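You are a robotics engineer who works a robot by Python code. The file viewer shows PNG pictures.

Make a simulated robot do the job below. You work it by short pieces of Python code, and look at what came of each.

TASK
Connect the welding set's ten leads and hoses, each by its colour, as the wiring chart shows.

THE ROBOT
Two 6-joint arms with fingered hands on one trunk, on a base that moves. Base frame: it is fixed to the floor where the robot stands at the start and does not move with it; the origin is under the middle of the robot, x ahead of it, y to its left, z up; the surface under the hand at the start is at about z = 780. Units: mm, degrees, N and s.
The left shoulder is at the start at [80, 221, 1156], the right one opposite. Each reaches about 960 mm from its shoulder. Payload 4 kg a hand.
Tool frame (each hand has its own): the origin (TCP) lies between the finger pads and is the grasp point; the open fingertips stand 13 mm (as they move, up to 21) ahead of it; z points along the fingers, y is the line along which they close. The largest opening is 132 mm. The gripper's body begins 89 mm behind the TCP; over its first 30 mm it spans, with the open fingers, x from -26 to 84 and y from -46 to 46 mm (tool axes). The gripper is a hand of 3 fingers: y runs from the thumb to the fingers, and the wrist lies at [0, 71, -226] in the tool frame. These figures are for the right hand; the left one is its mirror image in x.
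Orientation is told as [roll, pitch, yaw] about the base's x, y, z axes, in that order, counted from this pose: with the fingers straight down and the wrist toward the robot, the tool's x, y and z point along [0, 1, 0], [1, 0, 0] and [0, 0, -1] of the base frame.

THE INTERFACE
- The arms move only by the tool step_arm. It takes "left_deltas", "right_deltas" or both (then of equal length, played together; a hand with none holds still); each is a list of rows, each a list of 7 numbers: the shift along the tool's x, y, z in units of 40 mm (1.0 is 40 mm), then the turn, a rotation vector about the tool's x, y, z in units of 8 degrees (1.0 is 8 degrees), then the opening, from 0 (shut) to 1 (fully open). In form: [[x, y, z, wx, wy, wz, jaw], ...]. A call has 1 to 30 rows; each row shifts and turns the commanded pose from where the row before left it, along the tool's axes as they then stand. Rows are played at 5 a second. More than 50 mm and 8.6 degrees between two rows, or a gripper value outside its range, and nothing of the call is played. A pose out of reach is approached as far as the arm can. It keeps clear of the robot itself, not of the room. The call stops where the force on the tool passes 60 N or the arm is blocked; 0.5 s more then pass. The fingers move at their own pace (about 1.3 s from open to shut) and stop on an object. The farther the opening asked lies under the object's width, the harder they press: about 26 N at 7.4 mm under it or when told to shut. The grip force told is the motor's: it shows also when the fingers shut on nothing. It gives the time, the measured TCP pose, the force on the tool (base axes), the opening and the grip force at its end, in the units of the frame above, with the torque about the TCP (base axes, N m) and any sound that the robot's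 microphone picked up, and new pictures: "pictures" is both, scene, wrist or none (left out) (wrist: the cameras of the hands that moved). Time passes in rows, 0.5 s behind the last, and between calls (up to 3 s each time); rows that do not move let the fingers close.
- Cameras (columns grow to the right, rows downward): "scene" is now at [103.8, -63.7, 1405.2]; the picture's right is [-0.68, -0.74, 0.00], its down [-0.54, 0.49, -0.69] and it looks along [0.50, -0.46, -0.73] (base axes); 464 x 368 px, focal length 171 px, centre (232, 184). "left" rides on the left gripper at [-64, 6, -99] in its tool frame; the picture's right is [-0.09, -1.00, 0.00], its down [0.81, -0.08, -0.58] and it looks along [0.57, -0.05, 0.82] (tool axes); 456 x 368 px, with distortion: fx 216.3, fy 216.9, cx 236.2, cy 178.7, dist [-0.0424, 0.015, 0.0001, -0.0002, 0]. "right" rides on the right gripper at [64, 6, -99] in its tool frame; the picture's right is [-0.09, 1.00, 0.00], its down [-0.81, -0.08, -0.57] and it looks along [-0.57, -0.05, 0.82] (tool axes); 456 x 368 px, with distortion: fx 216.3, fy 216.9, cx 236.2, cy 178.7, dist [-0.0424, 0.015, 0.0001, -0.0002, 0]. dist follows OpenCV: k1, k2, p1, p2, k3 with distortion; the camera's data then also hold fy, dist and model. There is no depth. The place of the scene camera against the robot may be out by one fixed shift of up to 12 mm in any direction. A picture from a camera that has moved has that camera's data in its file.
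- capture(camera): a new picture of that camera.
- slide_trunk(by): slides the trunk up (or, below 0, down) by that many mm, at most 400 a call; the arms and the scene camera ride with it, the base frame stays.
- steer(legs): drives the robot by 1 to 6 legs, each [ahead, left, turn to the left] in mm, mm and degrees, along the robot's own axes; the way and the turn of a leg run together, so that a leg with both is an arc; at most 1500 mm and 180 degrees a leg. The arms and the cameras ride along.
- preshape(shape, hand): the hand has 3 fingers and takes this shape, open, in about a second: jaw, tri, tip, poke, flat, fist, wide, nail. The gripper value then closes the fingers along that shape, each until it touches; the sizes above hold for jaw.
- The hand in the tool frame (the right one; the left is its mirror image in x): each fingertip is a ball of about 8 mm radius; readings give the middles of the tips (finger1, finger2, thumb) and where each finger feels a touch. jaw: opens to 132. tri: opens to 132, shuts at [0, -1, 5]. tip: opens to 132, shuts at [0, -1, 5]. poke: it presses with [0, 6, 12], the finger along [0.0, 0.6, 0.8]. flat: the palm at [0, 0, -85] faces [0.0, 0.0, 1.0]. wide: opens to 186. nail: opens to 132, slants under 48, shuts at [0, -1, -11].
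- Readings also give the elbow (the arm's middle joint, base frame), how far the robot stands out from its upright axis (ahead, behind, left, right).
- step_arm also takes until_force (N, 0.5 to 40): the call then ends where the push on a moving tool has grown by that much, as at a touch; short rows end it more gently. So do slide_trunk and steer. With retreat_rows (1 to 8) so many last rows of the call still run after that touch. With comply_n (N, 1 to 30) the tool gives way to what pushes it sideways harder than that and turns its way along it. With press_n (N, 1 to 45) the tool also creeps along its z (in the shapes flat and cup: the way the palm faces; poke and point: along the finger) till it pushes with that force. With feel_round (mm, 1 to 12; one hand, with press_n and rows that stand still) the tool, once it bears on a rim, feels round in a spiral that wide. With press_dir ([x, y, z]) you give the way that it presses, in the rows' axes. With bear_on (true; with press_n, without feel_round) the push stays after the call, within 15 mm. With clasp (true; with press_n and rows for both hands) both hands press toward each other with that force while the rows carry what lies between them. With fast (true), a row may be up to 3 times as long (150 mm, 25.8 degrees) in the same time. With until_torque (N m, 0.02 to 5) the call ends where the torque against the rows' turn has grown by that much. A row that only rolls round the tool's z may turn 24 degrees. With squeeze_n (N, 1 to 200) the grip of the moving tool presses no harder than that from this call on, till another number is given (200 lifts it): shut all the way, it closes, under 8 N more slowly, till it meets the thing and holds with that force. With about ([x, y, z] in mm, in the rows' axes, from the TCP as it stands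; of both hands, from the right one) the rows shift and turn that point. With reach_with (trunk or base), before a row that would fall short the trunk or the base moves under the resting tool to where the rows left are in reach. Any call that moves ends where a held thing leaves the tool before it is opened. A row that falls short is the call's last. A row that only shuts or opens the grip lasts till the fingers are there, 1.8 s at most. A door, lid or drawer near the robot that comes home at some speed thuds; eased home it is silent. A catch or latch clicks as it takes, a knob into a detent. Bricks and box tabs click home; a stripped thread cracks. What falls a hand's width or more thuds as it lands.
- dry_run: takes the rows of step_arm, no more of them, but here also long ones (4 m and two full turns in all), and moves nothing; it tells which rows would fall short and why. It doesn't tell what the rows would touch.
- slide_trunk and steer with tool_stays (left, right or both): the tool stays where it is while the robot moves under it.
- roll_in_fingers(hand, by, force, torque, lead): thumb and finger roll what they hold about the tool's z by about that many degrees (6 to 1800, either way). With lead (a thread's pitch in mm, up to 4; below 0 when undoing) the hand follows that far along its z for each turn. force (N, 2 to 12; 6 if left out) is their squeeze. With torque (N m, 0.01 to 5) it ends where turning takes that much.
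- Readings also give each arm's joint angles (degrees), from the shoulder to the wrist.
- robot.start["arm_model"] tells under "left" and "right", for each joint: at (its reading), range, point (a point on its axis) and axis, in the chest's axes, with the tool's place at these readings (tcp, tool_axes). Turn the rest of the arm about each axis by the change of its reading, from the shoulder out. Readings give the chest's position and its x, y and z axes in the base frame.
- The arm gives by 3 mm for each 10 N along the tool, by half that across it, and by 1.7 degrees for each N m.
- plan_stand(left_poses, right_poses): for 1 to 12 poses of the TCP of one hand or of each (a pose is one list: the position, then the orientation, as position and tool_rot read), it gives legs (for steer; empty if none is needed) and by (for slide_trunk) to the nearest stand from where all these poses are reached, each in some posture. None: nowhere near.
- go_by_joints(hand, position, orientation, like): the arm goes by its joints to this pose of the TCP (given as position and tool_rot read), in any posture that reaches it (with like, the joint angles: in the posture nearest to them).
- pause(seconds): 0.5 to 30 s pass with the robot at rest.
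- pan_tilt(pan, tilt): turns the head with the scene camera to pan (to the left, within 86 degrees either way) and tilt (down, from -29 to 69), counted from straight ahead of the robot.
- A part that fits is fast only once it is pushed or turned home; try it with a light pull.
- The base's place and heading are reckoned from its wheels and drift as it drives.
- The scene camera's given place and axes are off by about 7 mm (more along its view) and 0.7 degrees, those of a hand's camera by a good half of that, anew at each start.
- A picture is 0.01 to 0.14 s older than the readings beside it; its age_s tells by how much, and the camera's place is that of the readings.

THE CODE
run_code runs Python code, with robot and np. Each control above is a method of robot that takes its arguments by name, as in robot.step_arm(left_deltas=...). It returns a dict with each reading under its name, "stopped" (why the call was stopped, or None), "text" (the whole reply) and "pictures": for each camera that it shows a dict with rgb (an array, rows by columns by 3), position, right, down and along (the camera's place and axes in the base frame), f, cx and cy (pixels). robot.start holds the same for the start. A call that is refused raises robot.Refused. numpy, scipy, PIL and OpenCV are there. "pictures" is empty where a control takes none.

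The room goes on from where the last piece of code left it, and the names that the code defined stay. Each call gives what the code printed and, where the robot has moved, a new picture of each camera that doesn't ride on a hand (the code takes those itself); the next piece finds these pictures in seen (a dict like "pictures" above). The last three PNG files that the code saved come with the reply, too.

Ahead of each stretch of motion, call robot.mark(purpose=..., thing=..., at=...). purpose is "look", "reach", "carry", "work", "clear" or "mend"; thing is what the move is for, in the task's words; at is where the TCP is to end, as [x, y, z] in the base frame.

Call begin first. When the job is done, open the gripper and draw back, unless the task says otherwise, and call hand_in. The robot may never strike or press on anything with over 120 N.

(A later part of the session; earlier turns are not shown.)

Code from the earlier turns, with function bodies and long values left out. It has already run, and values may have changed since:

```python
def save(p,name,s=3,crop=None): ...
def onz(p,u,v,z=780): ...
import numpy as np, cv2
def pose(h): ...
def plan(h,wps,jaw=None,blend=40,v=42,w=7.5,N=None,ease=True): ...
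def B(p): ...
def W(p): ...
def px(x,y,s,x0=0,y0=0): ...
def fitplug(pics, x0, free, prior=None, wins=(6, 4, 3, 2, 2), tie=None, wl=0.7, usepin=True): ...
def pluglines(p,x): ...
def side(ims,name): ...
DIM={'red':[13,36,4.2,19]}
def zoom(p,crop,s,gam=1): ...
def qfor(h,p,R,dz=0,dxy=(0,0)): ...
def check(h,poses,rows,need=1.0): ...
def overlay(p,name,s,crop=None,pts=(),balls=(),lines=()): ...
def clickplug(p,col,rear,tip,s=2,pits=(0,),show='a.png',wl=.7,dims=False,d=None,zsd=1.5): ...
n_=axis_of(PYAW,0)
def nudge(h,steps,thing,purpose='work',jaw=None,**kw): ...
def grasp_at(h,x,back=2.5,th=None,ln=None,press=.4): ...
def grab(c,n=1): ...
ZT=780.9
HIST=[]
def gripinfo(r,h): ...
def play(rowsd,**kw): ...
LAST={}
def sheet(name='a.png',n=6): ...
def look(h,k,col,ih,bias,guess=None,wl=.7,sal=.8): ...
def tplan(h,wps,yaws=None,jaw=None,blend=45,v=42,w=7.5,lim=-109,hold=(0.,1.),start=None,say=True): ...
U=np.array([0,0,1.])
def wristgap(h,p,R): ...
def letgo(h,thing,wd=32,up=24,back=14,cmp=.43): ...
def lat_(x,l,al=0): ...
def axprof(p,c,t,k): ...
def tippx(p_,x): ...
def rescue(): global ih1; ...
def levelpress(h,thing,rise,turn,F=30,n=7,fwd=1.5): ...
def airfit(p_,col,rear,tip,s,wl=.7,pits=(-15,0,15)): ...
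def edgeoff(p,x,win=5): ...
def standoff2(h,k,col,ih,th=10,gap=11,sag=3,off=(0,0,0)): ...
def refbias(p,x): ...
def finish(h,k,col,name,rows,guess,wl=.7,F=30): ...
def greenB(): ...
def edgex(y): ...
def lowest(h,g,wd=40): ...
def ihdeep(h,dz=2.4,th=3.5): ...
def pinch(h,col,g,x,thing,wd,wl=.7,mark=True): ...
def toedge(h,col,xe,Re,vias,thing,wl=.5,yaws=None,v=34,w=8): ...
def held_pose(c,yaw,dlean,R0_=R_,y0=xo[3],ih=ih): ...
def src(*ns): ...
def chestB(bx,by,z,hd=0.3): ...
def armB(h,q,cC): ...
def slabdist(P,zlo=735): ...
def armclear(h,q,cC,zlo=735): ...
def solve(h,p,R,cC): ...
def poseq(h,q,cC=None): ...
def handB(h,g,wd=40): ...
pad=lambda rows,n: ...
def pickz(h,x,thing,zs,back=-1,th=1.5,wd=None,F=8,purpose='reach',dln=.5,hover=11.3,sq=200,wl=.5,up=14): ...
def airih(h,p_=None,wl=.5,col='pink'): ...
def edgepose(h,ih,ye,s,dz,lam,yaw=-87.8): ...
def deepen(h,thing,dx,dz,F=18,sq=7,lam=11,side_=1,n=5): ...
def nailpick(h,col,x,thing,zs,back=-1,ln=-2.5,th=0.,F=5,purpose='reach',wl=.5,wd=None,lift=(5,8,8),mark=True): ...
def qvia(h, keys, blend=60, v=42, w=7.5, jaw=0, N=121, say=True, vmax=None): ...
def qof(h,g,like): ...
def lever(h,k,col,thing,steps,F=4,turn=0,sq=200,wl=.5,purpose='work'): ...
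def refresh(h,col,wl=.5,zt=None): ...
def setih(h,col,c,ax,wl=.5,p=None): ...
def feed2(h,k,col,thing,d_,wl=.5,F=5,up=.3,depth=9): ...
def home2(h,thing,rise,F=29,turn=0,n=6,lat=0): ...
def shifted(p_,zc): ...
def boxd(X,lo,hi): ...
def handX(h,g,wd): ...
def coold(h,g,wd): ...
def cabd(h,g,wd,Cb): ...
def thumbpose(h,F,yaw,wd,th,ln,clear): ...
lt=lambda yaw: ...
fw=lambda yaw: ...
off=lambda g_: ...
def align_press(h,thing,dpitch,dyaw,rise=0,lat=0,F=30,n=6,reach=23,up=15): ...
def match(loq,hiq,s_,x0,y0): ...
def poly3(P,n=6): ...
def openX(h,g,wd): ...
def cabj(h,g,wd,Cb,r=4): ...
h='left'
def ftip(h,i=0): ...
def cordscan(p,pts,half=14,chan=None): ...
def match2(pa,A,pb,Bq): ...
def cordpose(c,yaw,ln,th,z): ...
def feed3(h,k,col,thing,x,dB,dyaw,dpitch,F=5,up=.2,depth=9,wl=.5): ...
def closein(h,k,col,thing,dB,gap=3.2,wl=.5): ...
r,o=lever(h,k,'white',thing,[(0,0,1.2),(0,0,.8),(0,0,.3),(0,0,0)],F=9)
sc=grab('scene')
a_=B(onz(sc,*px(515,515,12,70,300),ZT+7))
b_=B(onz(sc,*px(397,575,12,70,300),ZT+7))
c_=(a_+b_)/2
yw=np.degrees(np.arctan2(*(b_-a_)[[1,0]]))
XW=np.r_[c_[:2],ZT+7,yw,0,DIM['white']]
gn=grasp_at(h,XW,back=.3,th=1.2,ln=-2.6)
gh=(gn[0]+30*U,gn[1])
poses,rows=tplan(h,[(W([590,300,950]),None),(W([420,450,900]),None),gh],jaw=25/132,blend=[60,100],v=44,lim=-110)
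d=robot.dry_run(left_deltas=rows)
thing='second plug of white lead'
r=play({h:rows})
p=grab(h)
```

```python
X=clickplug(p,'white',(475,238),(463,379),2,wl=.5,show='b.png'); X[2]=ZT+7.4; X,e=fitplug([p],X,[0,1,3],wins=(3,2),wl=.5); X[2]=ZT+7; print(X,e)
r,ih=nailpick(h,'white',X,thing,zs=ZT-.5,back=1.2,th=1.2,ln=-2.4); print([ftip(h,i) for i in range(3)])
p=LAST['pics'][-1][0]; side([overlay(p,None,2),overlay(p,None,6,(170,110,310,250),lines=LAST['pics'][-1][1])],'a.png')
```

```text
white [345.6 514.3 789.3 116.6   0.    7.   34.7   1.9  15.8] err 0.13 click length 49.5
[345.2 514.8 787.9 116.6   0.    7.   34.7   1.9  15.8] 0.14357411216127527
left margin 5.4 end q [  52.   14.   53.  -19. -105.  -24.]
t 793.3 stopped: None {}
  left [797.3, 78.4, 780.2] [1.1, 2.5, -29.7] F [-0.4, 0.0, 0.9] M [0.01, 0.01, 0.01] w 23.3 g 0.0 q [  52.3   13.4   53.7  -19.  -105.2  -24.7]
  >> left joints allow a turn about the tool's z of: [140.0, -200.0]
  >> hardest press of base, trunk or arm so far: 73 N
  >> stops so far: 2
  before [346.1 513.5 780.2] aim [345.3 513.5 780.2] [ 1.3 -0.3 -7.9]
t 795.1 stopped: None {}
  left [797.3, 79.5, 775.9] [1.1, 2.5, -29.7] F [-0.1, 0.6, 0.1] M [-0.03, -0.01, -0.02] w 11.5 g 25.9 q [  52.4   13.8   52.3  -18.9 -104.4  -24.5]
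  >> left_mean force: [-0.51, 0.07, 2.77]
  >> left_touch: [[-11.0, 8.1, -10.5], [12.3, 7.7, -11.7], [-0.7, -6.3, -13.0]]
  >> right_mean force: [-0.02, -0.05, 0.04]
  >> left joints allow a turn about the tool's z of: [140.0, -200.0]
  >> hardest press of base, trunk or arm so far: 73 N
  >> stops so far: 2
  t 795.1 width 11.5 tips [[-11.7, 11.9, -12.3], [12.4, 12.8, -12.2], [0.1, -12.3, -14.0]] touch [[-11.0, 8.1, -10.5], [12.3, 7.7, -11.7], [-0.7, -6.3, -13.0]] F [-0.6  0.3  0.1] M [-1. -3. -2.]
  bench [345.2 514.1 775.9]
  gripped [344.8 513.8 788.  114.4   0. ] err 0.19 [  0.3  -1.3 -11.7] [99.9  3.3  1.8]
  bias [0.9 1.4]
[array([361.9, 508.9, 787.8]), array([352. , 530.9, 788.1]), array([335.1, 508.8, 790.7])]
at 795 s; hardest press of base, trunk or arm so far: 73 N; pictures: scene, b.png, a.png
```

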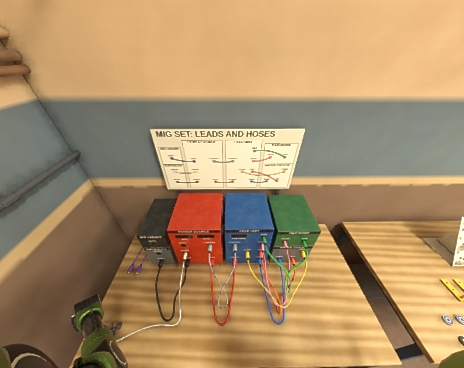

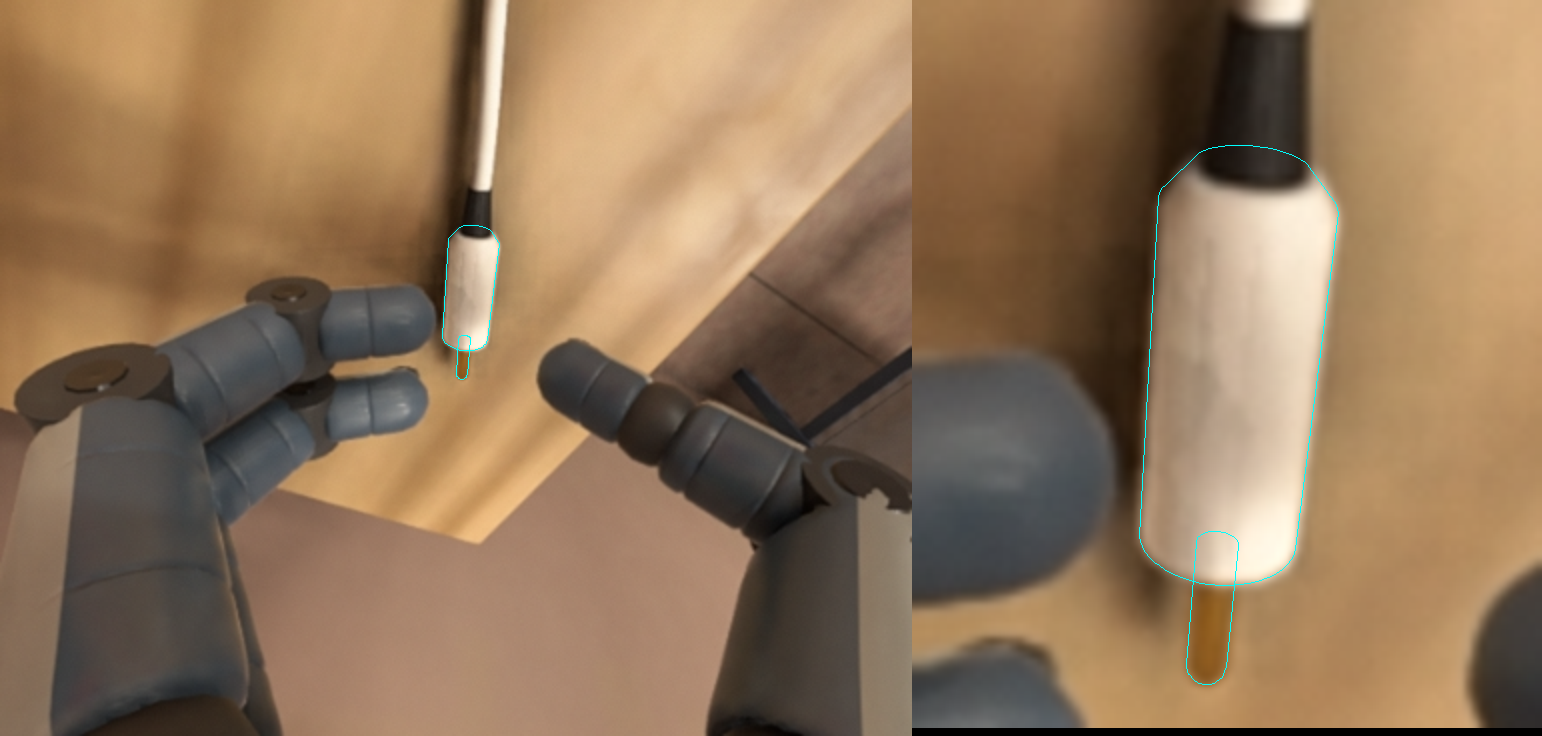

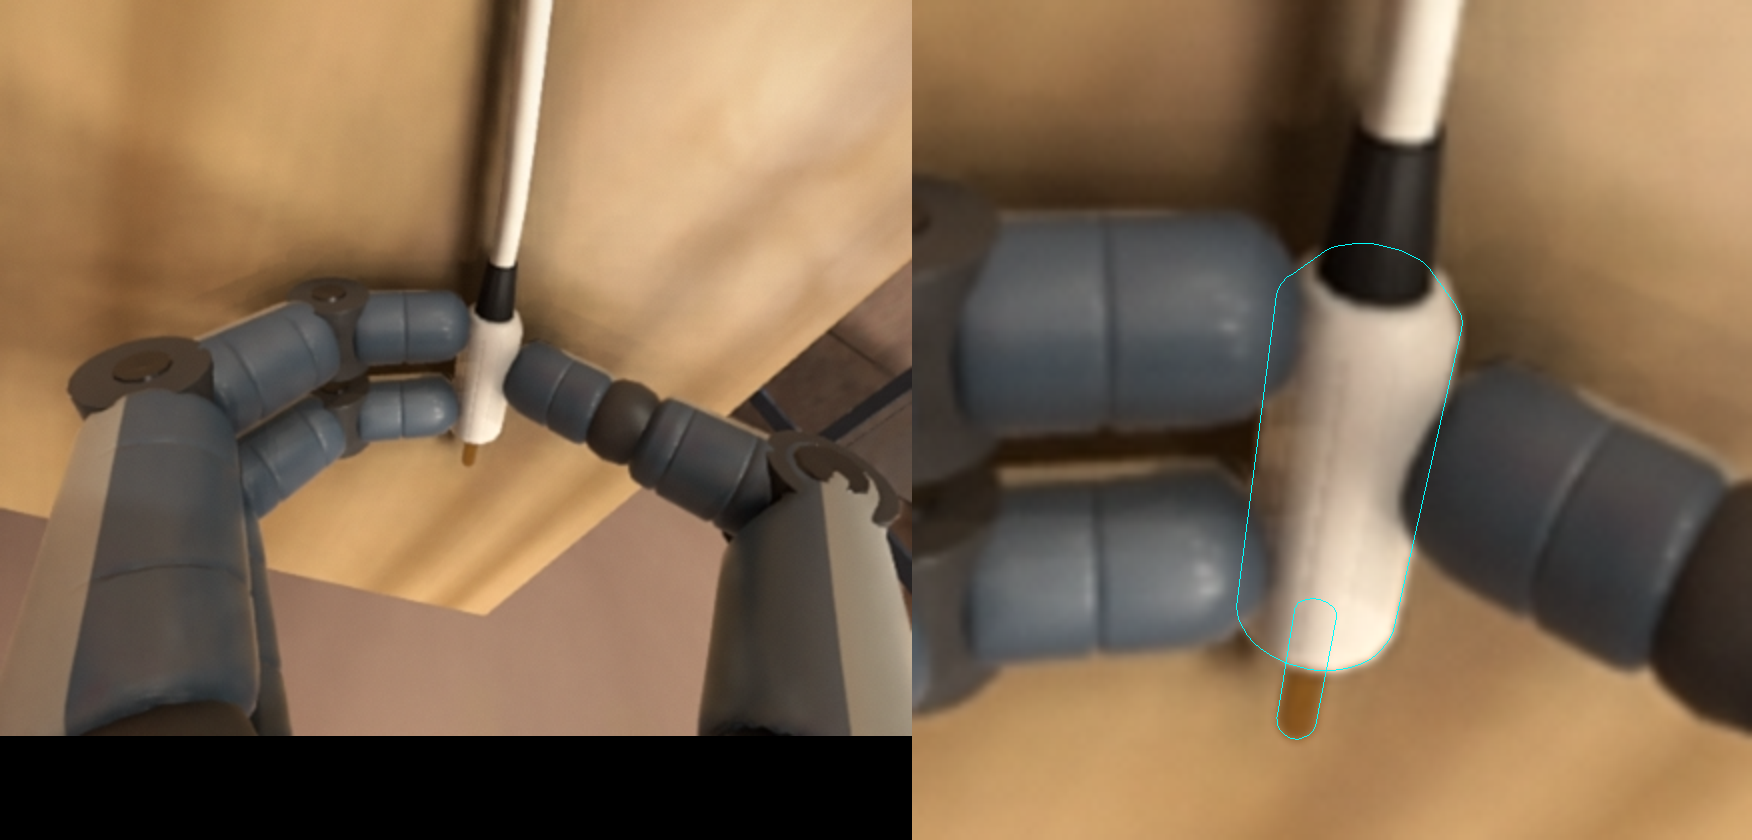

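```python
k='eSENSE'; thing='white lead plug to earth block SENSE'
g,ihg=standoff2(h,k,'white',ih,th=6,gap=10,sag=1,off=(0,0,-.5)); print(B(g[0]),qfor(h,*g),wristgap(h,*g))
vias=[(W([355,503,832]),None),(W([440,485,902]),None),(W([560,430,915]),None),(g[0]-n_*36+8*U,None)]
poses,rows=tplan(h,vias+[g],jaw=0,blend=[30,60,60,22],v=30,lim=-110,hold=(.06,.92)); check(h,poses,rows,.5)
print([(B(q_[0]).round(0).tolist(),round(wristgap(h,*q_)[0])) for q_ in poses])
robot.mark(purpose='carry',thing=thing,at=g[0].round().tolist())
r=play({h:rows}); gripinfo(r,h)
o=look(h,k,'white',LAST['ih'],LAST['bias'],ihg,.5); p=o[0]
sc=grab('scene'); side([overlay(p,None,2,lines=LAST['pics'][-1][1]),zoom(sc,(90,230,240,368),6,.9)],'a.png'); sheet('b.png',n=2)
```

```text
[656.8 393.8 890.7] (39.7, array([ 13.,  18.,  66., -40., -75., -90.])) (np.float64(19.69182496106641), np.float64(1115.3007137155946))
  max tilt 8 left margin 5.2 end q [ 13.  18.  66. -40. -75. -90.]
[([348.0, 511.0, 790.0], 212), ([354.0, 506.0, 817.0], 215), ([366.0, 501.0, 839.0], 210), ([383.0, 497.0, 855.0], 195), ([400.0, 493.0, 869.0], 181), ([417.0, 489.0, 881.0], 170), ([433.0, 484.0, 890.0], 153), ([449.0, 479.0, 897.0], 136), ([466.0, 472.0, 902.0], 122), ([482.0, 465.0, 906.0], 110), ([500.0, 458.0, 908.0], 101), ([517.0, 450.0, 910.0], 93), ([535.0, 441.0, 911.0], 86), ([554.0, 431.0, 912.0], 79), ([574.0, 421.0, 910.0], 72), ([596.0, 408.0, 905.0], 63), ([621.0, 395.0, 899.0], 50), ([645.0, 393.0, 893.0], 30), ([657.0, 394.0, 891.0], 20)]
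t 796.4 stopped: stopped in row 5 (left hand): the held thing left the tool; the commanded pose is now the measured one {}
  left [800.2, 60.0, 828.2] [5.2, -3.7, -36.8] F [-0.1, -0.1, -0.4] M [0.01, 0.03, 0.01] w 0.0 g 25.9 q [  48.4    3.8   76.   -22.  -109.2  -29.5]
  >> left joints allow a turn about the tool's z of: [140.0, -210.0]
  >> hardest press of base, trunk or arm so far: 73 N
  >> stops so far: 2
  >> stopped in row 5 (left hand): the held thing left the tool; the commanded pose is now the measured one
  t 796.4 width 0.0 tips [[-12.2, 5.1, -12.4], [11.5, 4.8, -12.1], [0.0, -4.2, -14.9]] touch None F [ 0.  -0.1 -0.4] M [-2.  3.  1.]
  held [364.2 496.4 841.6 108.3  36.3] err 0.20 tip [355.8 521.7 861.2] in hand [ -7.6  -0.4 -14.6] dpitch 32.0 res [-3.1  1.8 -9.6 -1.2  1.8]
Traceback (most recent call last):
  File "code408", line 8, in <module>
    o=look(h,k,'white',LAST['ih'],LAST['bias'],ihg,.5); p=o[0]
  File "code159", line 2, in look
    p=grab(h); x,ih1,e=fit3(p,DIM[col],ih,bias,guess,sal=sal,wl=wl); sc,f=ringdepth(p,k); dB=sc-tip_of(x); LAST.update(x=x,ih1=ih1,sc=sc)
                                                                          ~~~~~~~~~^^^^^
  File "code21", line 7, in ringdepth
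    f=findring(p,socket(k),RING,5); o=B(p['position']); return o+(f['c']-o)*RING/f['r'],f
                                                                  ~^^^^^
TypeError: 'NoneType' object is not subscriptable
at 796 s; hardest press of base, trunk or arm so far: 73 N; pictures: scene
```

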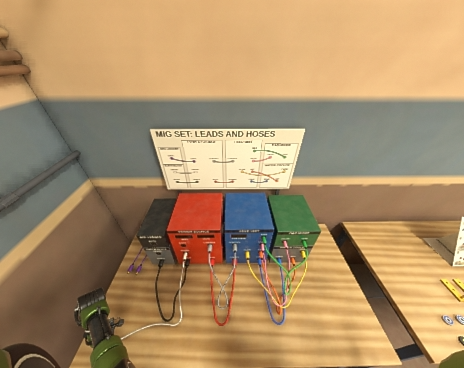

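```python
p=grab(h); sc=grab('scene'); side([overlay(p,None,2),zoom(sc,(60,250,210,368),6,.9)],'a.png')
```

```text
at 796 s; hardest press of base, trunk or arm so far: 73 N; pictures: a.png
```

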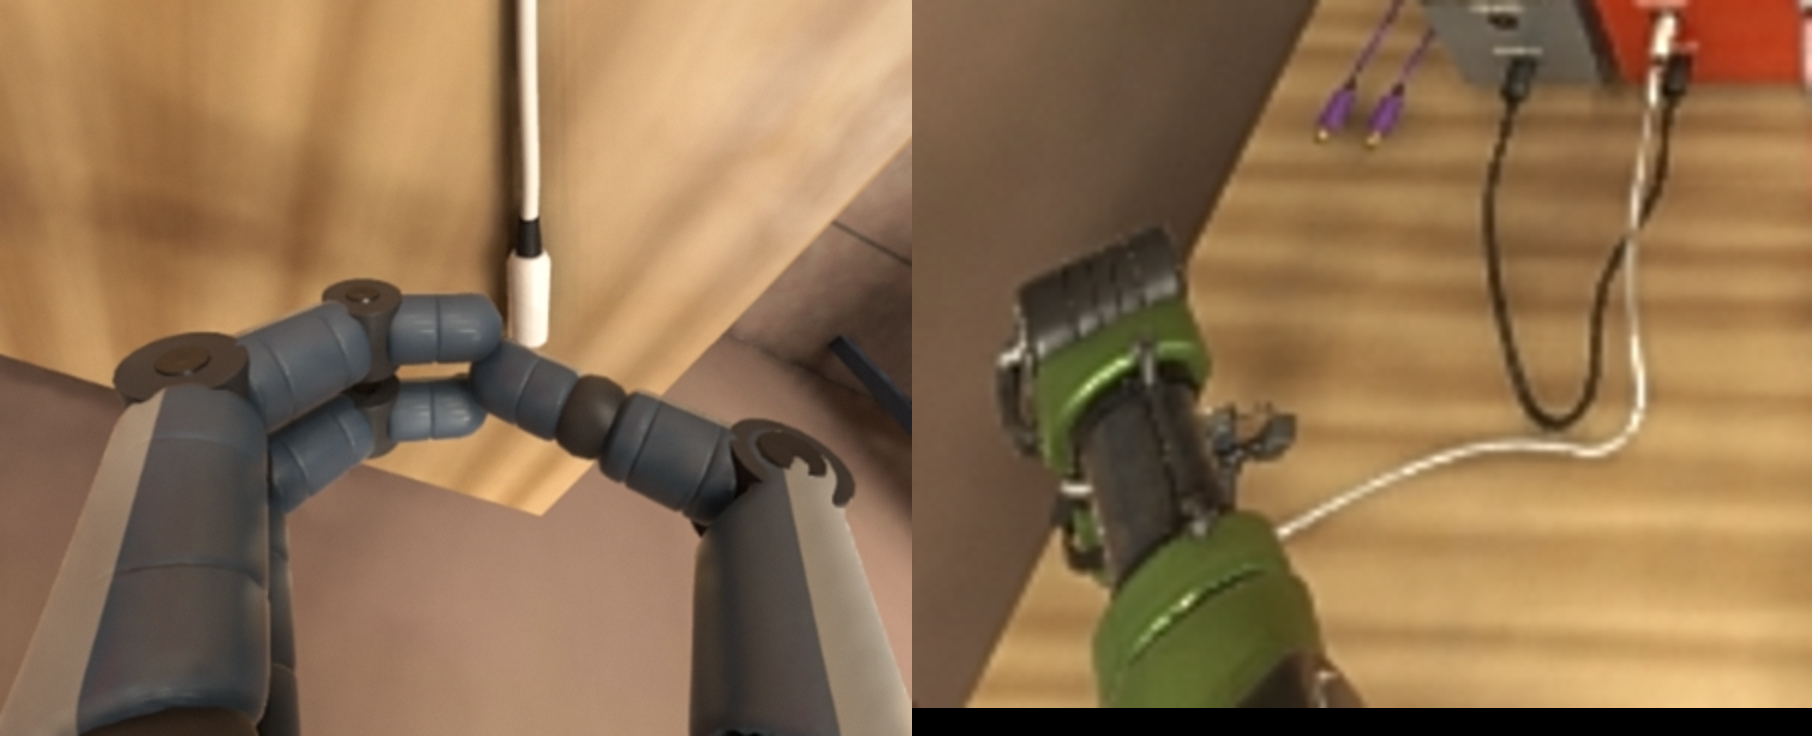

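```python
X=clickplug(p,'white',(529,258),(527,371),2,wl=.5,show='b.png'); X[2]=ZT+7; X,e=fitplug([p],X,[0,1,3],wins=(3,2),wl=.5,usepin=False); print(X,e)
gn=grasp_at(h,X,back=1,th=1.2,ln=-2.6); gh=(gn[0]+13*U,gn[1])
poses,rows=plan(h,[gh],jaw=23/132,v=12,w=5); check(h,poses,rows,.5)
robot.mark(purpose='mend',thing='second plug of white lead',at=gn[0].round().tolist())
r=play({h:rows}); p=grab(h); X2,e=fitplug([p],X,[0,1,3],wins=(6,4,3,2),wl=.5); print(X2,e); X3,e=fitplug([p],X2,range(5),wins=(3,2,2),wl=.5); print(X3,e); gripinfo(r,h)
side([overlay(p,None,2),overlay(p,None,6,(170,80,310,220),lines=pluglines(p,X2))],'a.png')
```

```text
white [345.  506.5 788.5 118.5   0.    7.   34.7   1.9  15.8] err 0.13 click length 48.8
[344.8 506.8 787.9 118.4   0.    7.   34.7   1.9  15.8] 0.18193444763787514
left margin 5.7 end q [  52.   12.   58.  -18. -109.  -23.]
t 797.8 stopped: None {}
  left [787.9, 76.6, 794.4] [1.3, 2.5, -27.5] F [0.2, 0.3, 0.1] M [0.0, 0.02, 0.0] w 22.9 g 0.0 q [  52.1   10.7   60.1  -18.  -109.4  -23.7]
  >> left joints allow a turn about the tool's z of: [140.0, -200.0]
  >> hardest press of base, trunk or arm so far: 73 N
  >> stops so far: 2
[343.8 506.3 787.9 119.    0.    7.   34.7   1.9  15.8] 0.19222581683434764
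[344.5 505.4 789.5 119.1  -1.1   7.   34.7   1.9  15.8] 0.12369002060247233
  t 797.8 width 22.9 tips [[-11.4, 18.8, -11.1], [12.0, 19.9, -11.7], [0.2, -19.9, -12.0]] touch None F [-0.1  0.3  0.1] M [-2.  1.  0.]
at 798 s; hardest press of base, trunk or arm so far: 73 N; pictures: scene, b.png, a.png
```

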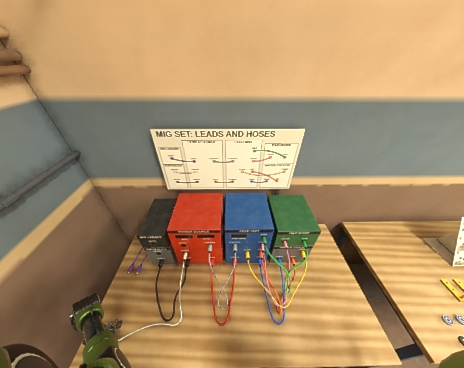

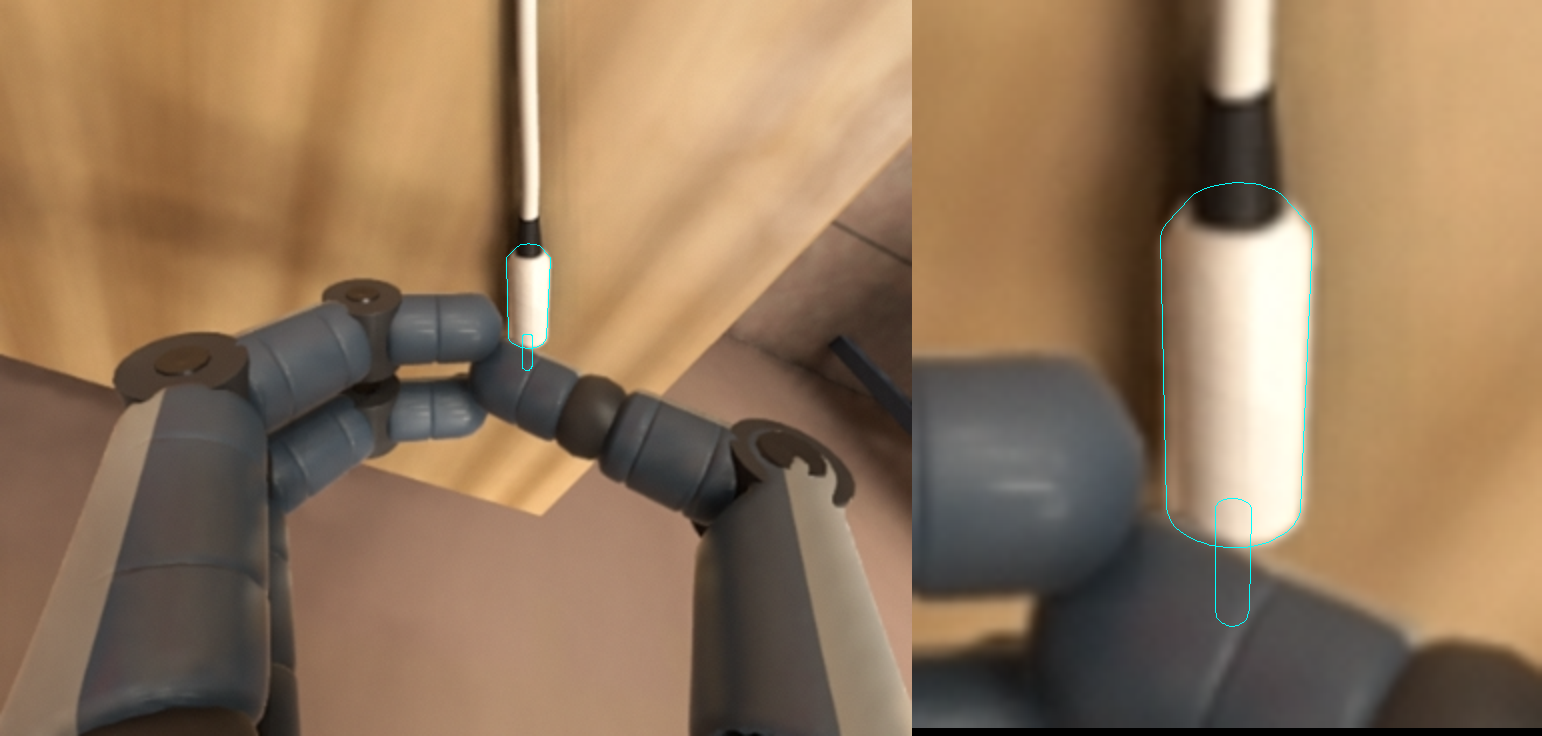

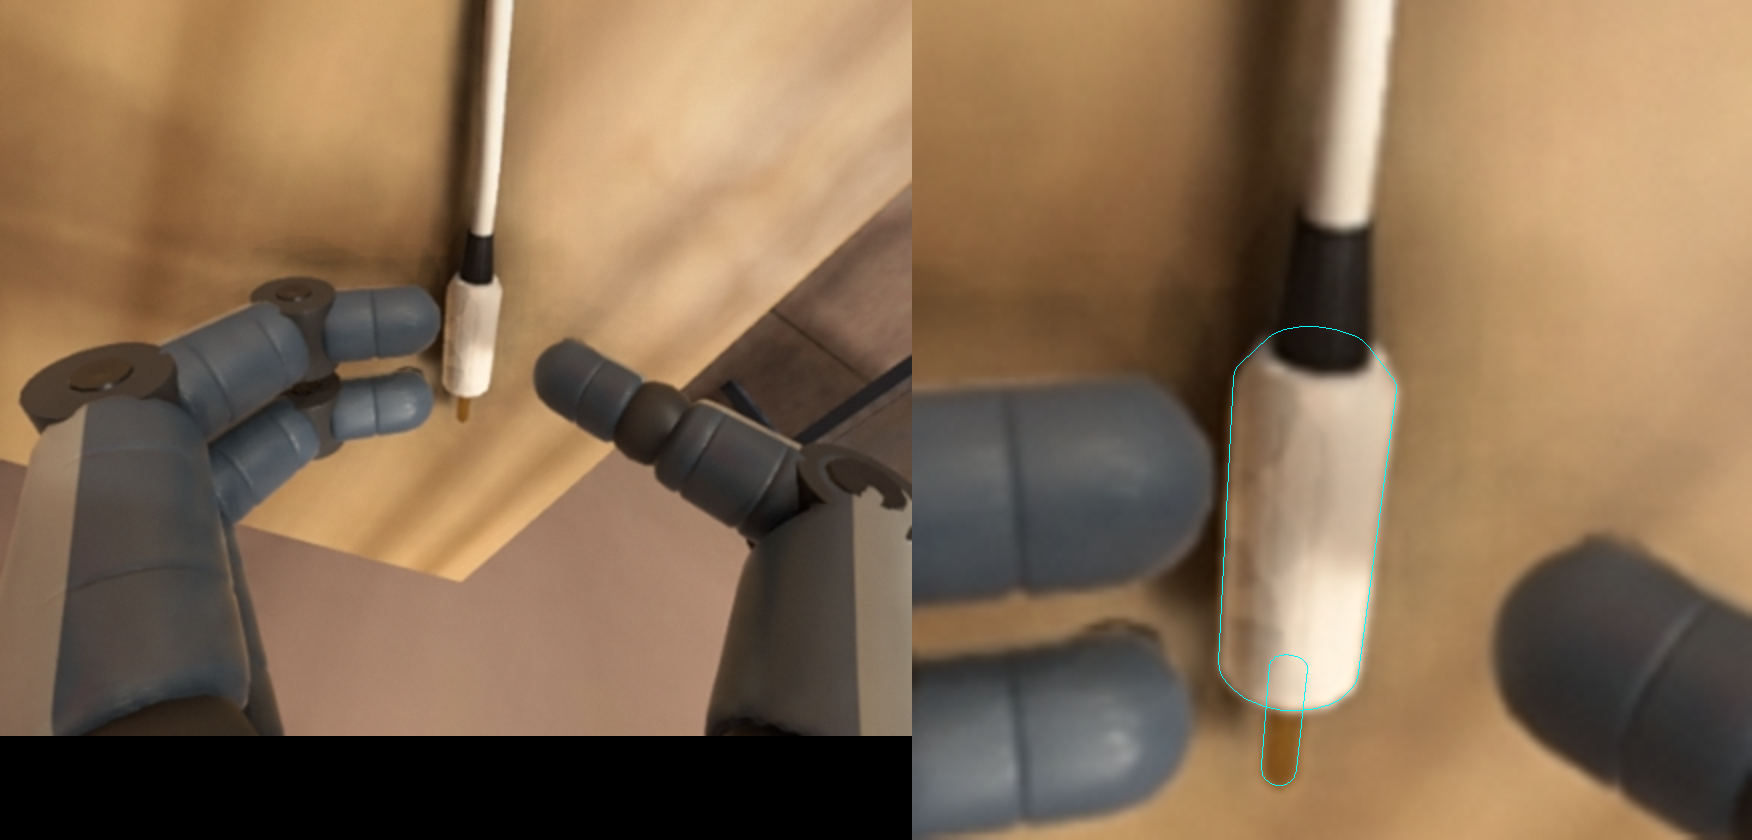

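```python
r,ih=nailpick(h,'white',X2,'second plug of white lead',zs=ZT-3.5,back=1.3,th=1.2,ln=-2.8,F=10,purpose='mend'); print([ftip(h,i) for i in range(3)])
p=LAST['pics'][-1][0]; side([overlay(p,None,2),overlay(p,None,6,(170,110,310,250),lines=LAST['pics'][-1][1])],'a.png')
```

```text
left margin 6.9 end q [  52.   13.   53.  -17. -106.  -22.]
t 798.9 stopped: None {}
  left [790.5, 73.5, 778.3] [1.3, 2.6, -27.0] F [-1.1, 0.7, 5.4] M [-0.05, 0.01, 0.0] w 23.2 g 0.1 q [  51.8   12.8   53.8  -17.1 -105.8  -21.7]
  >> left_touch: [[-11.9, 18.8, -3.1], -, [-4.3, -18.7, -2.1]]
  >> left joints allow a turn about the tool's z of: [150.0, -200.0]
  >> hardest press of base, trunk or arm so far: 73 N
  >> stops so far: 2
  before [346.4 505.2 778.3] aim [343.9 504.8 777.2] [ 2.6 -2.  -9.7]
t 800.5 stopped: None {}
  left [790.2, 73.2, 776.8] [1.3, 2.5, -27.0] F [0.9, -0.2, 7.7] M [-0.05, 0.04, 0.01] w 12.0 g 26.0 q [  51.9   13.1   53.3  -17.1 -105.6  -21.6]
  >> left_mean force: [-0.79, 0.24, 8.75]
  >> left_touch: [[-11.4, 10.3, -5.8], [10.5, 6.6, -8.8], [-3.1, -10.2, -7.0]]
  >> right_mean force: [0.14, -0.02, 0.13]
  >> left joints allow a turn about the tool's z of: [150.0, -200.0]
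  >> hardest press of base, trunk or arm so far: 73 N
  >> stops so far: 2
  t 800.5 width 12.0 tips [[-11.5, 11.6, -11.8], [12.7, 12.2, -11.0], [-0.3, -14.7, -13.0]] touch [[-11.4, 10.3, -5.8], [10.5, 6.6, -8.8], [-3.1, -10.2, -7.0]] F [0.7 0.6 7.7] M [-6. -2.  1.]
  bench [346.5 504.7 776.8]
  gripped [344.5 505.3 788.  120.    0. ] err 0.13 [  1.5  -2.7 -11.1] [100.   -1.8   2.4]
  bias [1.  1.3]
[array([363.4, 500.8, 787.8]), array([352.2, 522.3, 787.5]), array([335. , 497.9, 790.4])]
at 800 s; hardest press of base, trunk or arm so far: 73 N; pictures: scene, a.png
```

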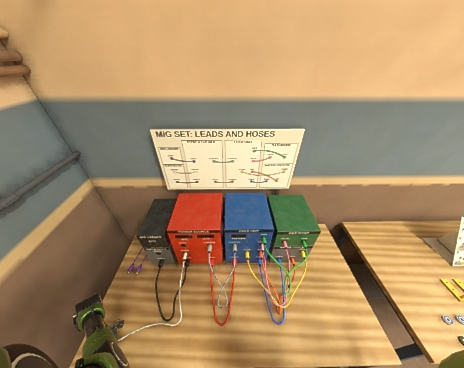

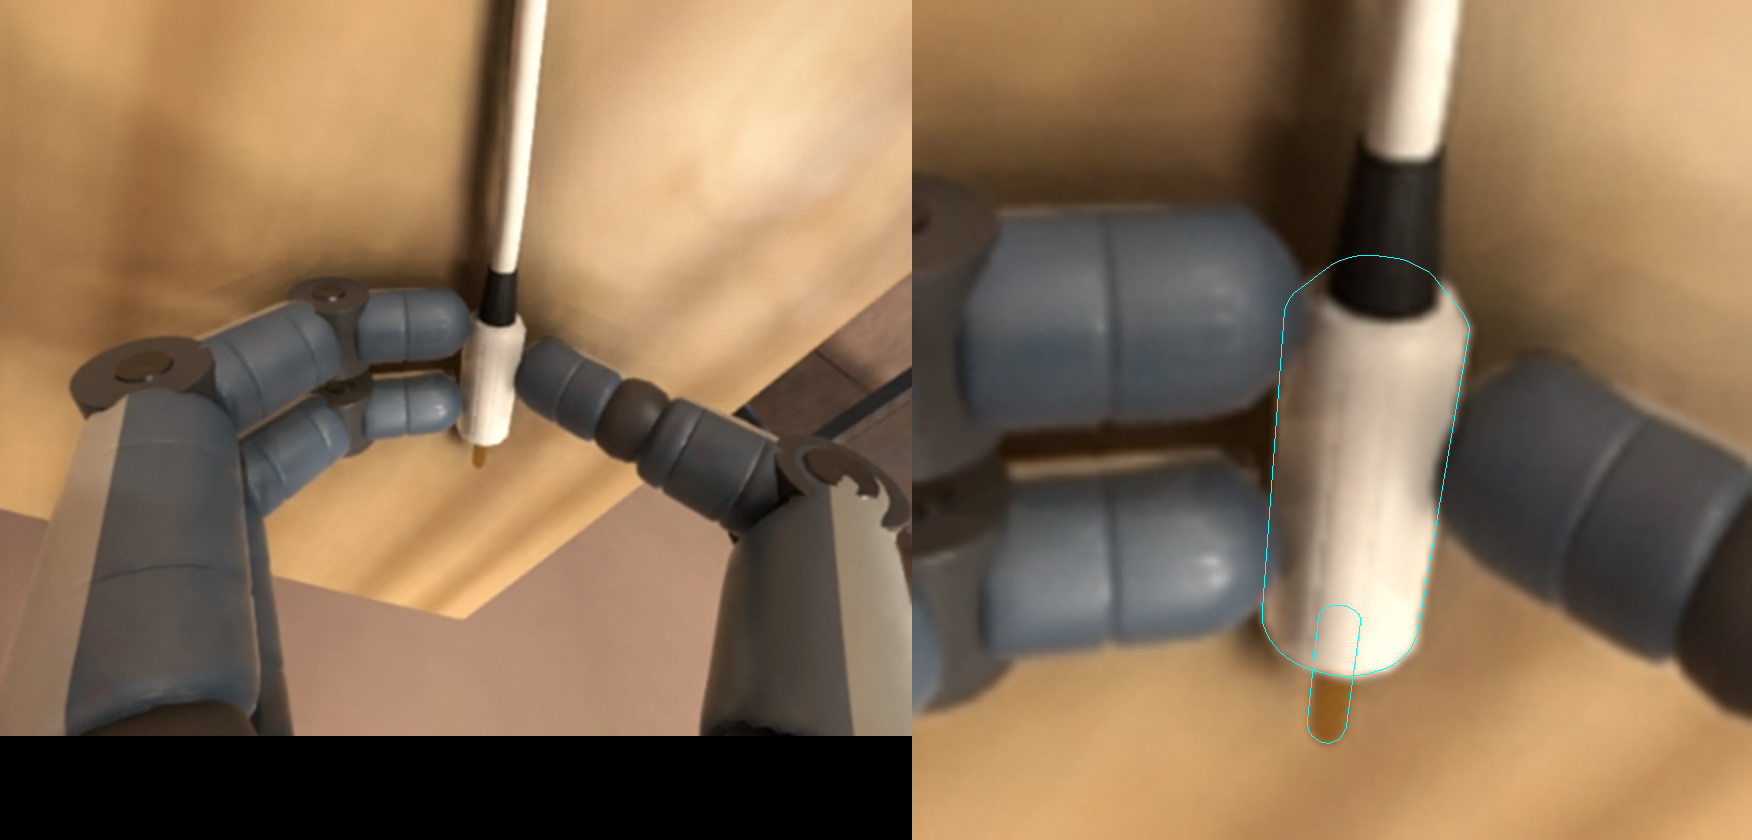

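```python
def gstate(r_,hh):
    T=np.array(r_[hh+'_fingertips']); t=r_.get(hh+'_touch')
    if not t or any(v is None for v in t): return None
    t=np.array(t); return 'w %.1f g %.0f tipz %s dz %s dx %s Fz %.1f z %.0f'%(r_[hh+'_gripper_width'],r_[hh+'_gripper_force'] if hh+'_gripper_force' in r_ else r_.get(hh+'_grip_force',-1),T[:,2].round(1),(t-T)[:,2].round(1),(t-T)[:,0].round(1),r_[hh+'_ft_force'][2],r_[hh+'_position'][2])
print([k_ for k_ in HIST[-1][0] if k_.startswith('left')],len(HIST))
for i,(r_,kw) in enumerate(HIST):
    if r_['time']<420: continue
    for hh in ('left','right'):
        if hh+'_fingertips' not in r_: continue
        s=gstate(r_,hh)
        lost_=r_['stopped'] and 'left the tool' in r_['stopped'] and hh in r_['stopped']
        if (s and r_[hh+'_gripper_width']<15.5 and r_[hh+'_position'][2]<880) or lost_: print(i,'%.0f'%r_['time'],hh[0],'LOST '+r_['stopped'][:18] if lost_ else s,{k_:v for k_,v in kw.items() if k_ in('press_n','squeeze_n')})
```

```text
['left_position', 'left_tool_rot', 'left_ft_force', 'left_mean force', 'left_moment', 'left_gripper_width', 'left_finger_force', 'left_shape', 'left_fingertips', 'left_touch', 'left_joint angles', 'left_elbow', "left joints allow a turn about the tool's z of"] 244
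98 424 r w 13.1 g -1 tipz [-11.6 -11.1 -13.5] dz [ 1.2 -0.9  1.1] dx [-0.6  0.4  0.7] Fz 4.0 z 780 {'press_n': 5, 'squeeze_n': 200}
107 442 l LOST stopped in row 5 ( {'press_n': 30, 'squeeze_n': 200}
107 442 r LOST stopped in row 5 ( {'press_n': 30, 'squeeze_n': 200}
110 458 r w 13.5 g -1 tipz [-10.4 -10.9 -13.6] dz [-2.3 -0.1 -0.3] dx [-0.7  0.6 -0.8] Fz -0.8 z 740 {'squeeze_n': 200}
118 478 r w 10.2 g -1 tipz [-11.  -11.1 -13.1] dz [1.5 1.5 3.5] dx [0.3 0.8 0.5] Fz 1.1 z 779 {'press_n': 4, 'squeeze_n': 8}
119 479 l LOST stopped in row 4 ( {}
119 479 r LOST stopped in row 4 ( {}
124 488 r w 9.0 g -1 tipz [4.8 5.3 2.7] dz [2.2 1.1 2.3] dx [-1.4  0.4  0.9] Fz 3.3 z 794 {'press_n': 6, 'squeeze_n': 200}
125 490 r w 8.2 g -1 tipz [4.8 5.3 2.7] dz [1.2 0.7 2.3] dx [-0.5  0.8  1. ] Fz -0.3 z 798 {}
131 516 r w 8.7 g -1 tipz [5.1 5.1 2.9] dz [2.  1.6 3.3] dx [-0.5  1.9  0. ] Fz 4.5 z 15 {'press_n': 9, 'squeeze_n': 200}
132 518 l LOST stopped in row 5 ( {}
132 518 r LOST stopped in row 5 ( {}
140 530 r w 13.0 g -1 tipz [-12.7 -12.6 -15.1] dz [1.2 0.3 1.3] dx [0.1 0.9 0.4] Fz 5.0 z -5 {'press_n': 4, 'squeeze_n': 200}
141 532 r w 10.3 g -1 tipz [-11.9 -12.3 -15.3] dz [1.3 1.7 2.3] dx [0.8 0.6 0. ] Fz 0.2 z 18 {}
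142 535 r w 10.0 g -1 tipz [-11.9 -12.3 -15.3] dz [0.9 1.4 3.4] dx [ 0.5 -0.2  0.1] Fz 0.3 z 70 {}
143 553 r w 10.1 g -1 tipz [-13.3 -12.3 -13.5] dz [5.3 3.4 2. ] dx [-2.2  0.1  0.5] Fz -0.6 z 792 {}
144 555 r w 10.7 g -1 tipz [-13.3 -12.3 -14.8] dz [5.5 2.5 3.2] dx [-1.6 -0.3 -0.6] Fz 5.1 z 780 {}
145 556 r w 12.9 g -1 tipz [-13.8 -13.3 -13.8] dz [2.7 1.  2.1] dx [-0.7 -0.6  1.4] Fz 13.9 z 779 {'press_n': 18, 'squeeze_n': 7}
146 559 r w 13.6 g -1 tipz [-13.3 -13.3 -13. ] dz [ 6.5  5.5 -1.9] dx [-6.1 -3.2  0.4] Fz 15.1 z 771 {'press_n': 19, 'squeeze_n': 3.5}
147 561 l LOST stopped in row 4 ( {'squeeze_n': 200}
147 561 r LOST stopped in row 4 ( {'squeeze_n': 200}
151 578 r w 10.4 g -1 tipz [-11.3 -12.  -13.1] dz [ 0.5  0.5 -0.2] dx [-1.5  0.9  0.8] Fz 1.1 z -3 {'press_n': 5, 'squeeze_n': 200}
152 579 r w 10.5 g -1 tipz [-11.6 -12.  -13.8] dz [ 0.6 -0.3  0.9] dx [-0.2  0.7  0.1] Fz -0.7 z 19 {}
153 581 r w 9.0 g -1 tipz [-12.  -12.  -13.5] dz [0.9 0.2 0.4] dx [-1.6  0.6  0.7] Fz 0.2 z 70 {}
167 630 r w 11.5 g -1 tipz [-12.3 -11.4 -13. ] dz [3.  1.  2.8] dx [-0.6  1.4  0. ] Fz 1.5 z 776 {'press_n': 5, 'squeeze_n': 200}
168 632 r w 11.5 g -1 tipz [-12.9 -12.2 -13.8] dz [1.2 0.6 0.5] dx [-1.1  0.8 -0.4] Fz -0.2 z 789 {}
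178 664 l w 12.8 g -1 tipz [-10.9 -10.8 -13.8] dz [-1.2 -0.9  0.4] dx [ 0.1 -0.3  0. ] Fz -0.2 z 781 {'squeeze_n': 200}
179 665 l w 12.6 g -1 tipz [-10.9 -10.8 -13.8] dz [-1.2 -1.3  1.2] dx [-0.6 -1.2  0. ] Fz 0.0 z 800 {}
223 766 l w 10.6 g -1 tipz [-11.5 -11.  -14.3] dz [2.  1.  2.1] dx [-1.4 -0.9 -0.3] Fz 3.2 z 777 {'press_n': 5, 'squeeze_n': 200}
225 769 l w 11.2 g -1 tipz [-12.  -11.8 -14.7] dz [2.6 1.6 1.9] dx [ 0.5 -1.3 -0.2] Fz 3.4 z 776 {'press_n': 5, 'squeeze_n': 200}
226 771 l w 10.6 g -1 tipz [-12.  -11.8 -13.8] dz [0.5 0.6 1.7] dx [ 1.3 -1.2 -0.1] Fz -0.5 z 867 {}
239 795 l w 11.5 g -1 tipz [-12.3 -12.2 -14. ] dz [1.8 0.5 1. ] dx [ 0.7 -0.1 -0.8] Fz 0.1 z 776 {'press_n': 5, 'squeeze_n': 200}
240 796 l LOST stopped in row 5 ( {}
243 800 l w 12.0 g -1 tipz [-11.8 -11.  -13. ] dz [6.  2.2 6. ] dx [ 0.1 -2.2 -2.8] Fz 7.7 z 777 {'press_n': 10, 'squeeze_n': 200}
at 800 s; hardest press of base, trunk or arm so far: 73 N; pictures: none, as the robot has not moved
```

```python
thing='white lead plug to earth block SENSE'
r=nudge(h,[(0,0,2.5),(0,0,3),(0,0,4),(0,0,5)],thing,purpose='carry',jaw=0); print(r['stopped'],gstate(r,h)); p=grab(h)
x,ih1,e=airih(h,p,col='white'); sheet(n=2)
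```

```text
t 801.7 stopped: None {}
  left [789.2, 72.7, 788.0] [1.4, 2.6, -27.1] F [0.9, -0.1, -0.3] M [0.02, 0.0, -0.01] w 10.3 g 25.8 q [  51.8   11.5   57.8  -17.4 -108.4  -22.4]
  >> left_touch: [[-10.5, 6.1, -10.9], [11.4, 6.4, -9.4], [0.0, -5.7, -12.7]]
  >> left joints allow a turn about the tool's z of: [140.0, -200.0]
  >> hardest press of base, trunk or arm so far: 73 N
  >> stops so far: 2
  went [-0.8 -1.6 11.3] F [ 0.6  0.7 -0.3] M [ 1.1  1.7 -1. ]
None w 10.3 g -1 tipz [-12.3 -11.  -15.1] dz [1.4 1.6 2.4] dx [ 1.1 -1.3  0.7] Fz -0.3 z 788
  held [344.  504.  800.9 119.7   0.6] err 0.41 tip [327.6 532.8 801.3] in hand [  1.7  -2.2 -12.5] dpitch 0.6 res [ 0.   0.   0.2 -0.8  0. ]
at 802 s; hardest press of base, trunk or arm so far: 73 N; pictures: scene, a.png
```

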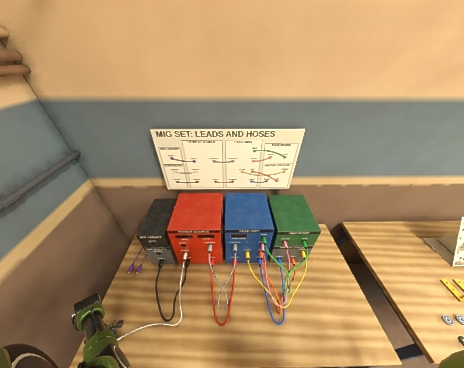

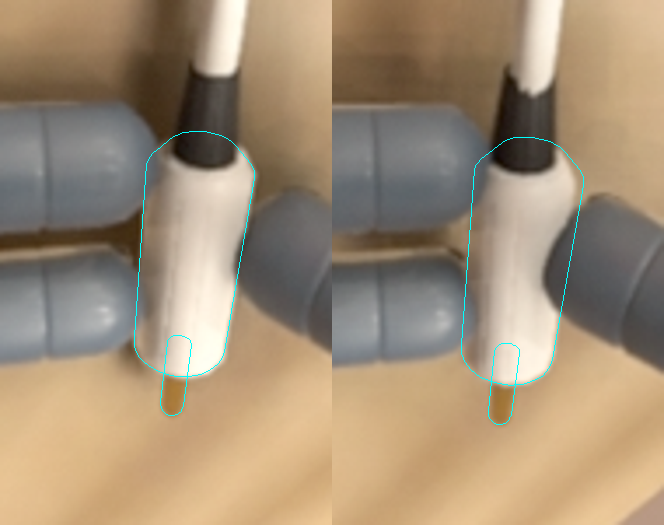

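```python
LAST['ih']=setih(h,'white',(1.4,-1.6,-12),LAST['ih'][1])
g,ihg=standoff2(h,k,'white',LAST['ih'],th=6,gap=10,sag=1,off=(0,0,-.5))
vias=[(W([352,500,822]),None),(W([440,482,880]),None),(W([560,430,908]),None),(g[0]-n_*36+8*U,None)]
poses,rows=tplan(h,vias+[g],jaw=0,blend=[25,60,60,22],v=24,w=6.5,lim=-110,hold=(.04,.92)); check(h,poses,rows,.5)
i0=[i for i,q_ in enumerate(poses) if B(q_[0])[0]>455][0]; print(i0,len(rows))
robot.mark(purpose='carry',thing=thing,at=g[0].round().tolist())
r=play({h:rows[:i0+1]}); print(r['stopped'],gstate(r,h)); p=grab(h); x,ih1,e=airih(h,p,col='white'); sheet(n=3)
```

```text
bias [0.1 1.3]
  in hand [  2.3  -1.6 -12. ] [99.9 -4.1  2.4] 0.21
  max tilt 10 left margin 5.6 end q [ 13.  17.  68. -40. -73. -94.]
8 22
t 804.0 stopped: None {}
  left [828.2, -34.6, 880.3] [5.0, -0.1, -75.6] F [-0.8, 1.0, -0.9] M [-0.05, 0.0, -0.01] w 10.5 g 26.1 q [  32.2    6.4   81.   -35.2 -107.7  -55.3]
  >> left_touch: [[-10.0, 7.4, -11.2], [11.0, 5.8, -10.0], [0.4, -6.6, -12.0]]
  >> left joints allow a turn about the tool's z of: [110.0, -10.0]
  >> hardest press of base, trunk or arm so far: 73 N
  >> stops so far: 2
None w 10.5 g -1 tipz [-12.3 -11.1 -13.6] dz [1.1 1.1 1.6] dx [ 1.6 -1.9  0.3] Fz -0.9 z 880
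  held [455.1 478.  891.9  73.3   2.9] err 0.11 tip [464.6 509.7 893.6] in hand [  2.4  -1.8 -11.7] dpitch -0.6 res [ 0.   0.   0.1 -0.4 -0. ]
at 804 s; hardest press of base, trunk or arm so far: 73 N; pictures: scene, a.png
```

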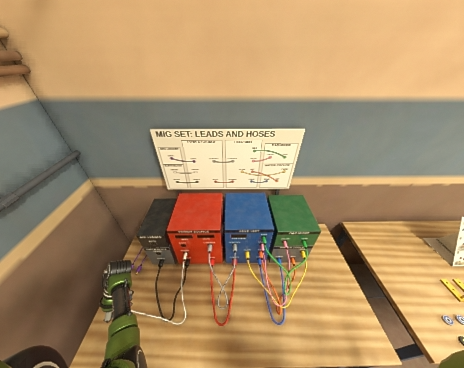

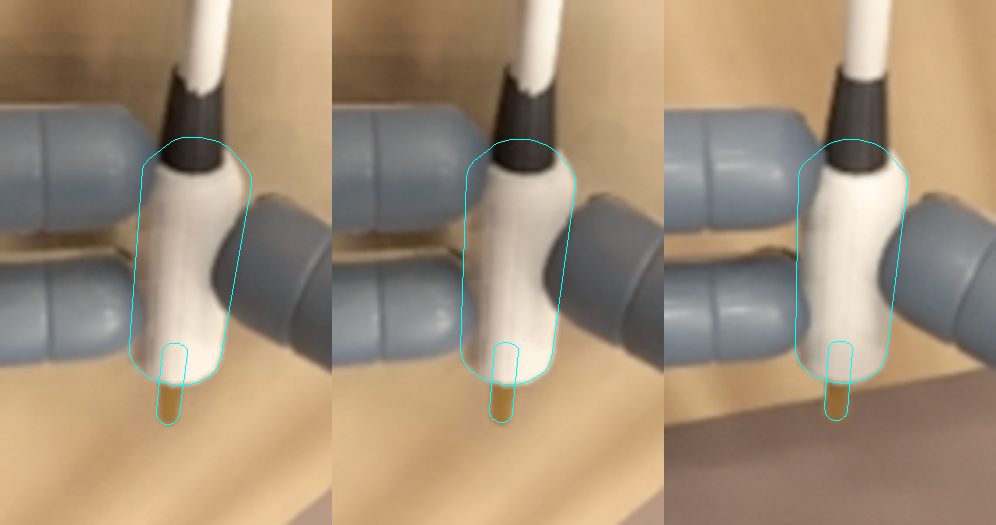

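```python
r=play({h:rows[i0+1:]}); print(r['stopped'],gstate(r,h)); assert not r['stopped']
o=look(h,k,'white',LAST['ih'],LAST['bias'],LAST['ih1'],.5); p=o[0]; print(wristgap(h,*pose(h)))
sc=grab('scene'); side([overlay(p,None,2,lines=LAST['pics'][-1][1]),zoom(sc,(90,230,240,368),6,.9)],'a.png'); sheet('b.png',n=2)
```

```text
t 807.0 stopped: None {}
  left [870.0, -244.9, 889.3] [5.6, 0.3, -146.3] F [0.6, 0.0, -0.3] M [-0.02, 0.0, 0.01] w 9.7 g 25.9 q [ 13.4  16.6  69.  -39.5 -73.1 -94.4]
  >> left_touch: [[-9.9, 7.4, -10.3], [10.6, 5.3, -9.6], [0.1, -7.1, -12.0]]
  >> left joints allow a turn about the tool's z of: [60.0, -280.0]
  >> hardest press of base, trunk or arm so far: 73 N
  >> stops so far: 2
None w 9.7 g -1 tipz [-12.3 -11.7 -13.6] dz [2.  2.1 1.6] dx [ 1.7 -1.   0. ] Fz -0.3 z 889
  held [656.1 396.  901.4   3.2   3.8] err 0.09 tip [689.1 397.8 903.6] in hand [  2.3  -1.8 -11.6] dpitch -0.5 res [ 0.   0.   0.1 -0.4 -0. ]
  socket [701.4 396.  905.3] ring err 0.09 n 87 to go [12.3 -1.8  1.6]
(np.float64(25.424435328581012), np.float64(1113.680430767109))
at 807 s; hardest press of base, trunk or arm so far: 73 N; pictures: scene, a.png, b.png
```

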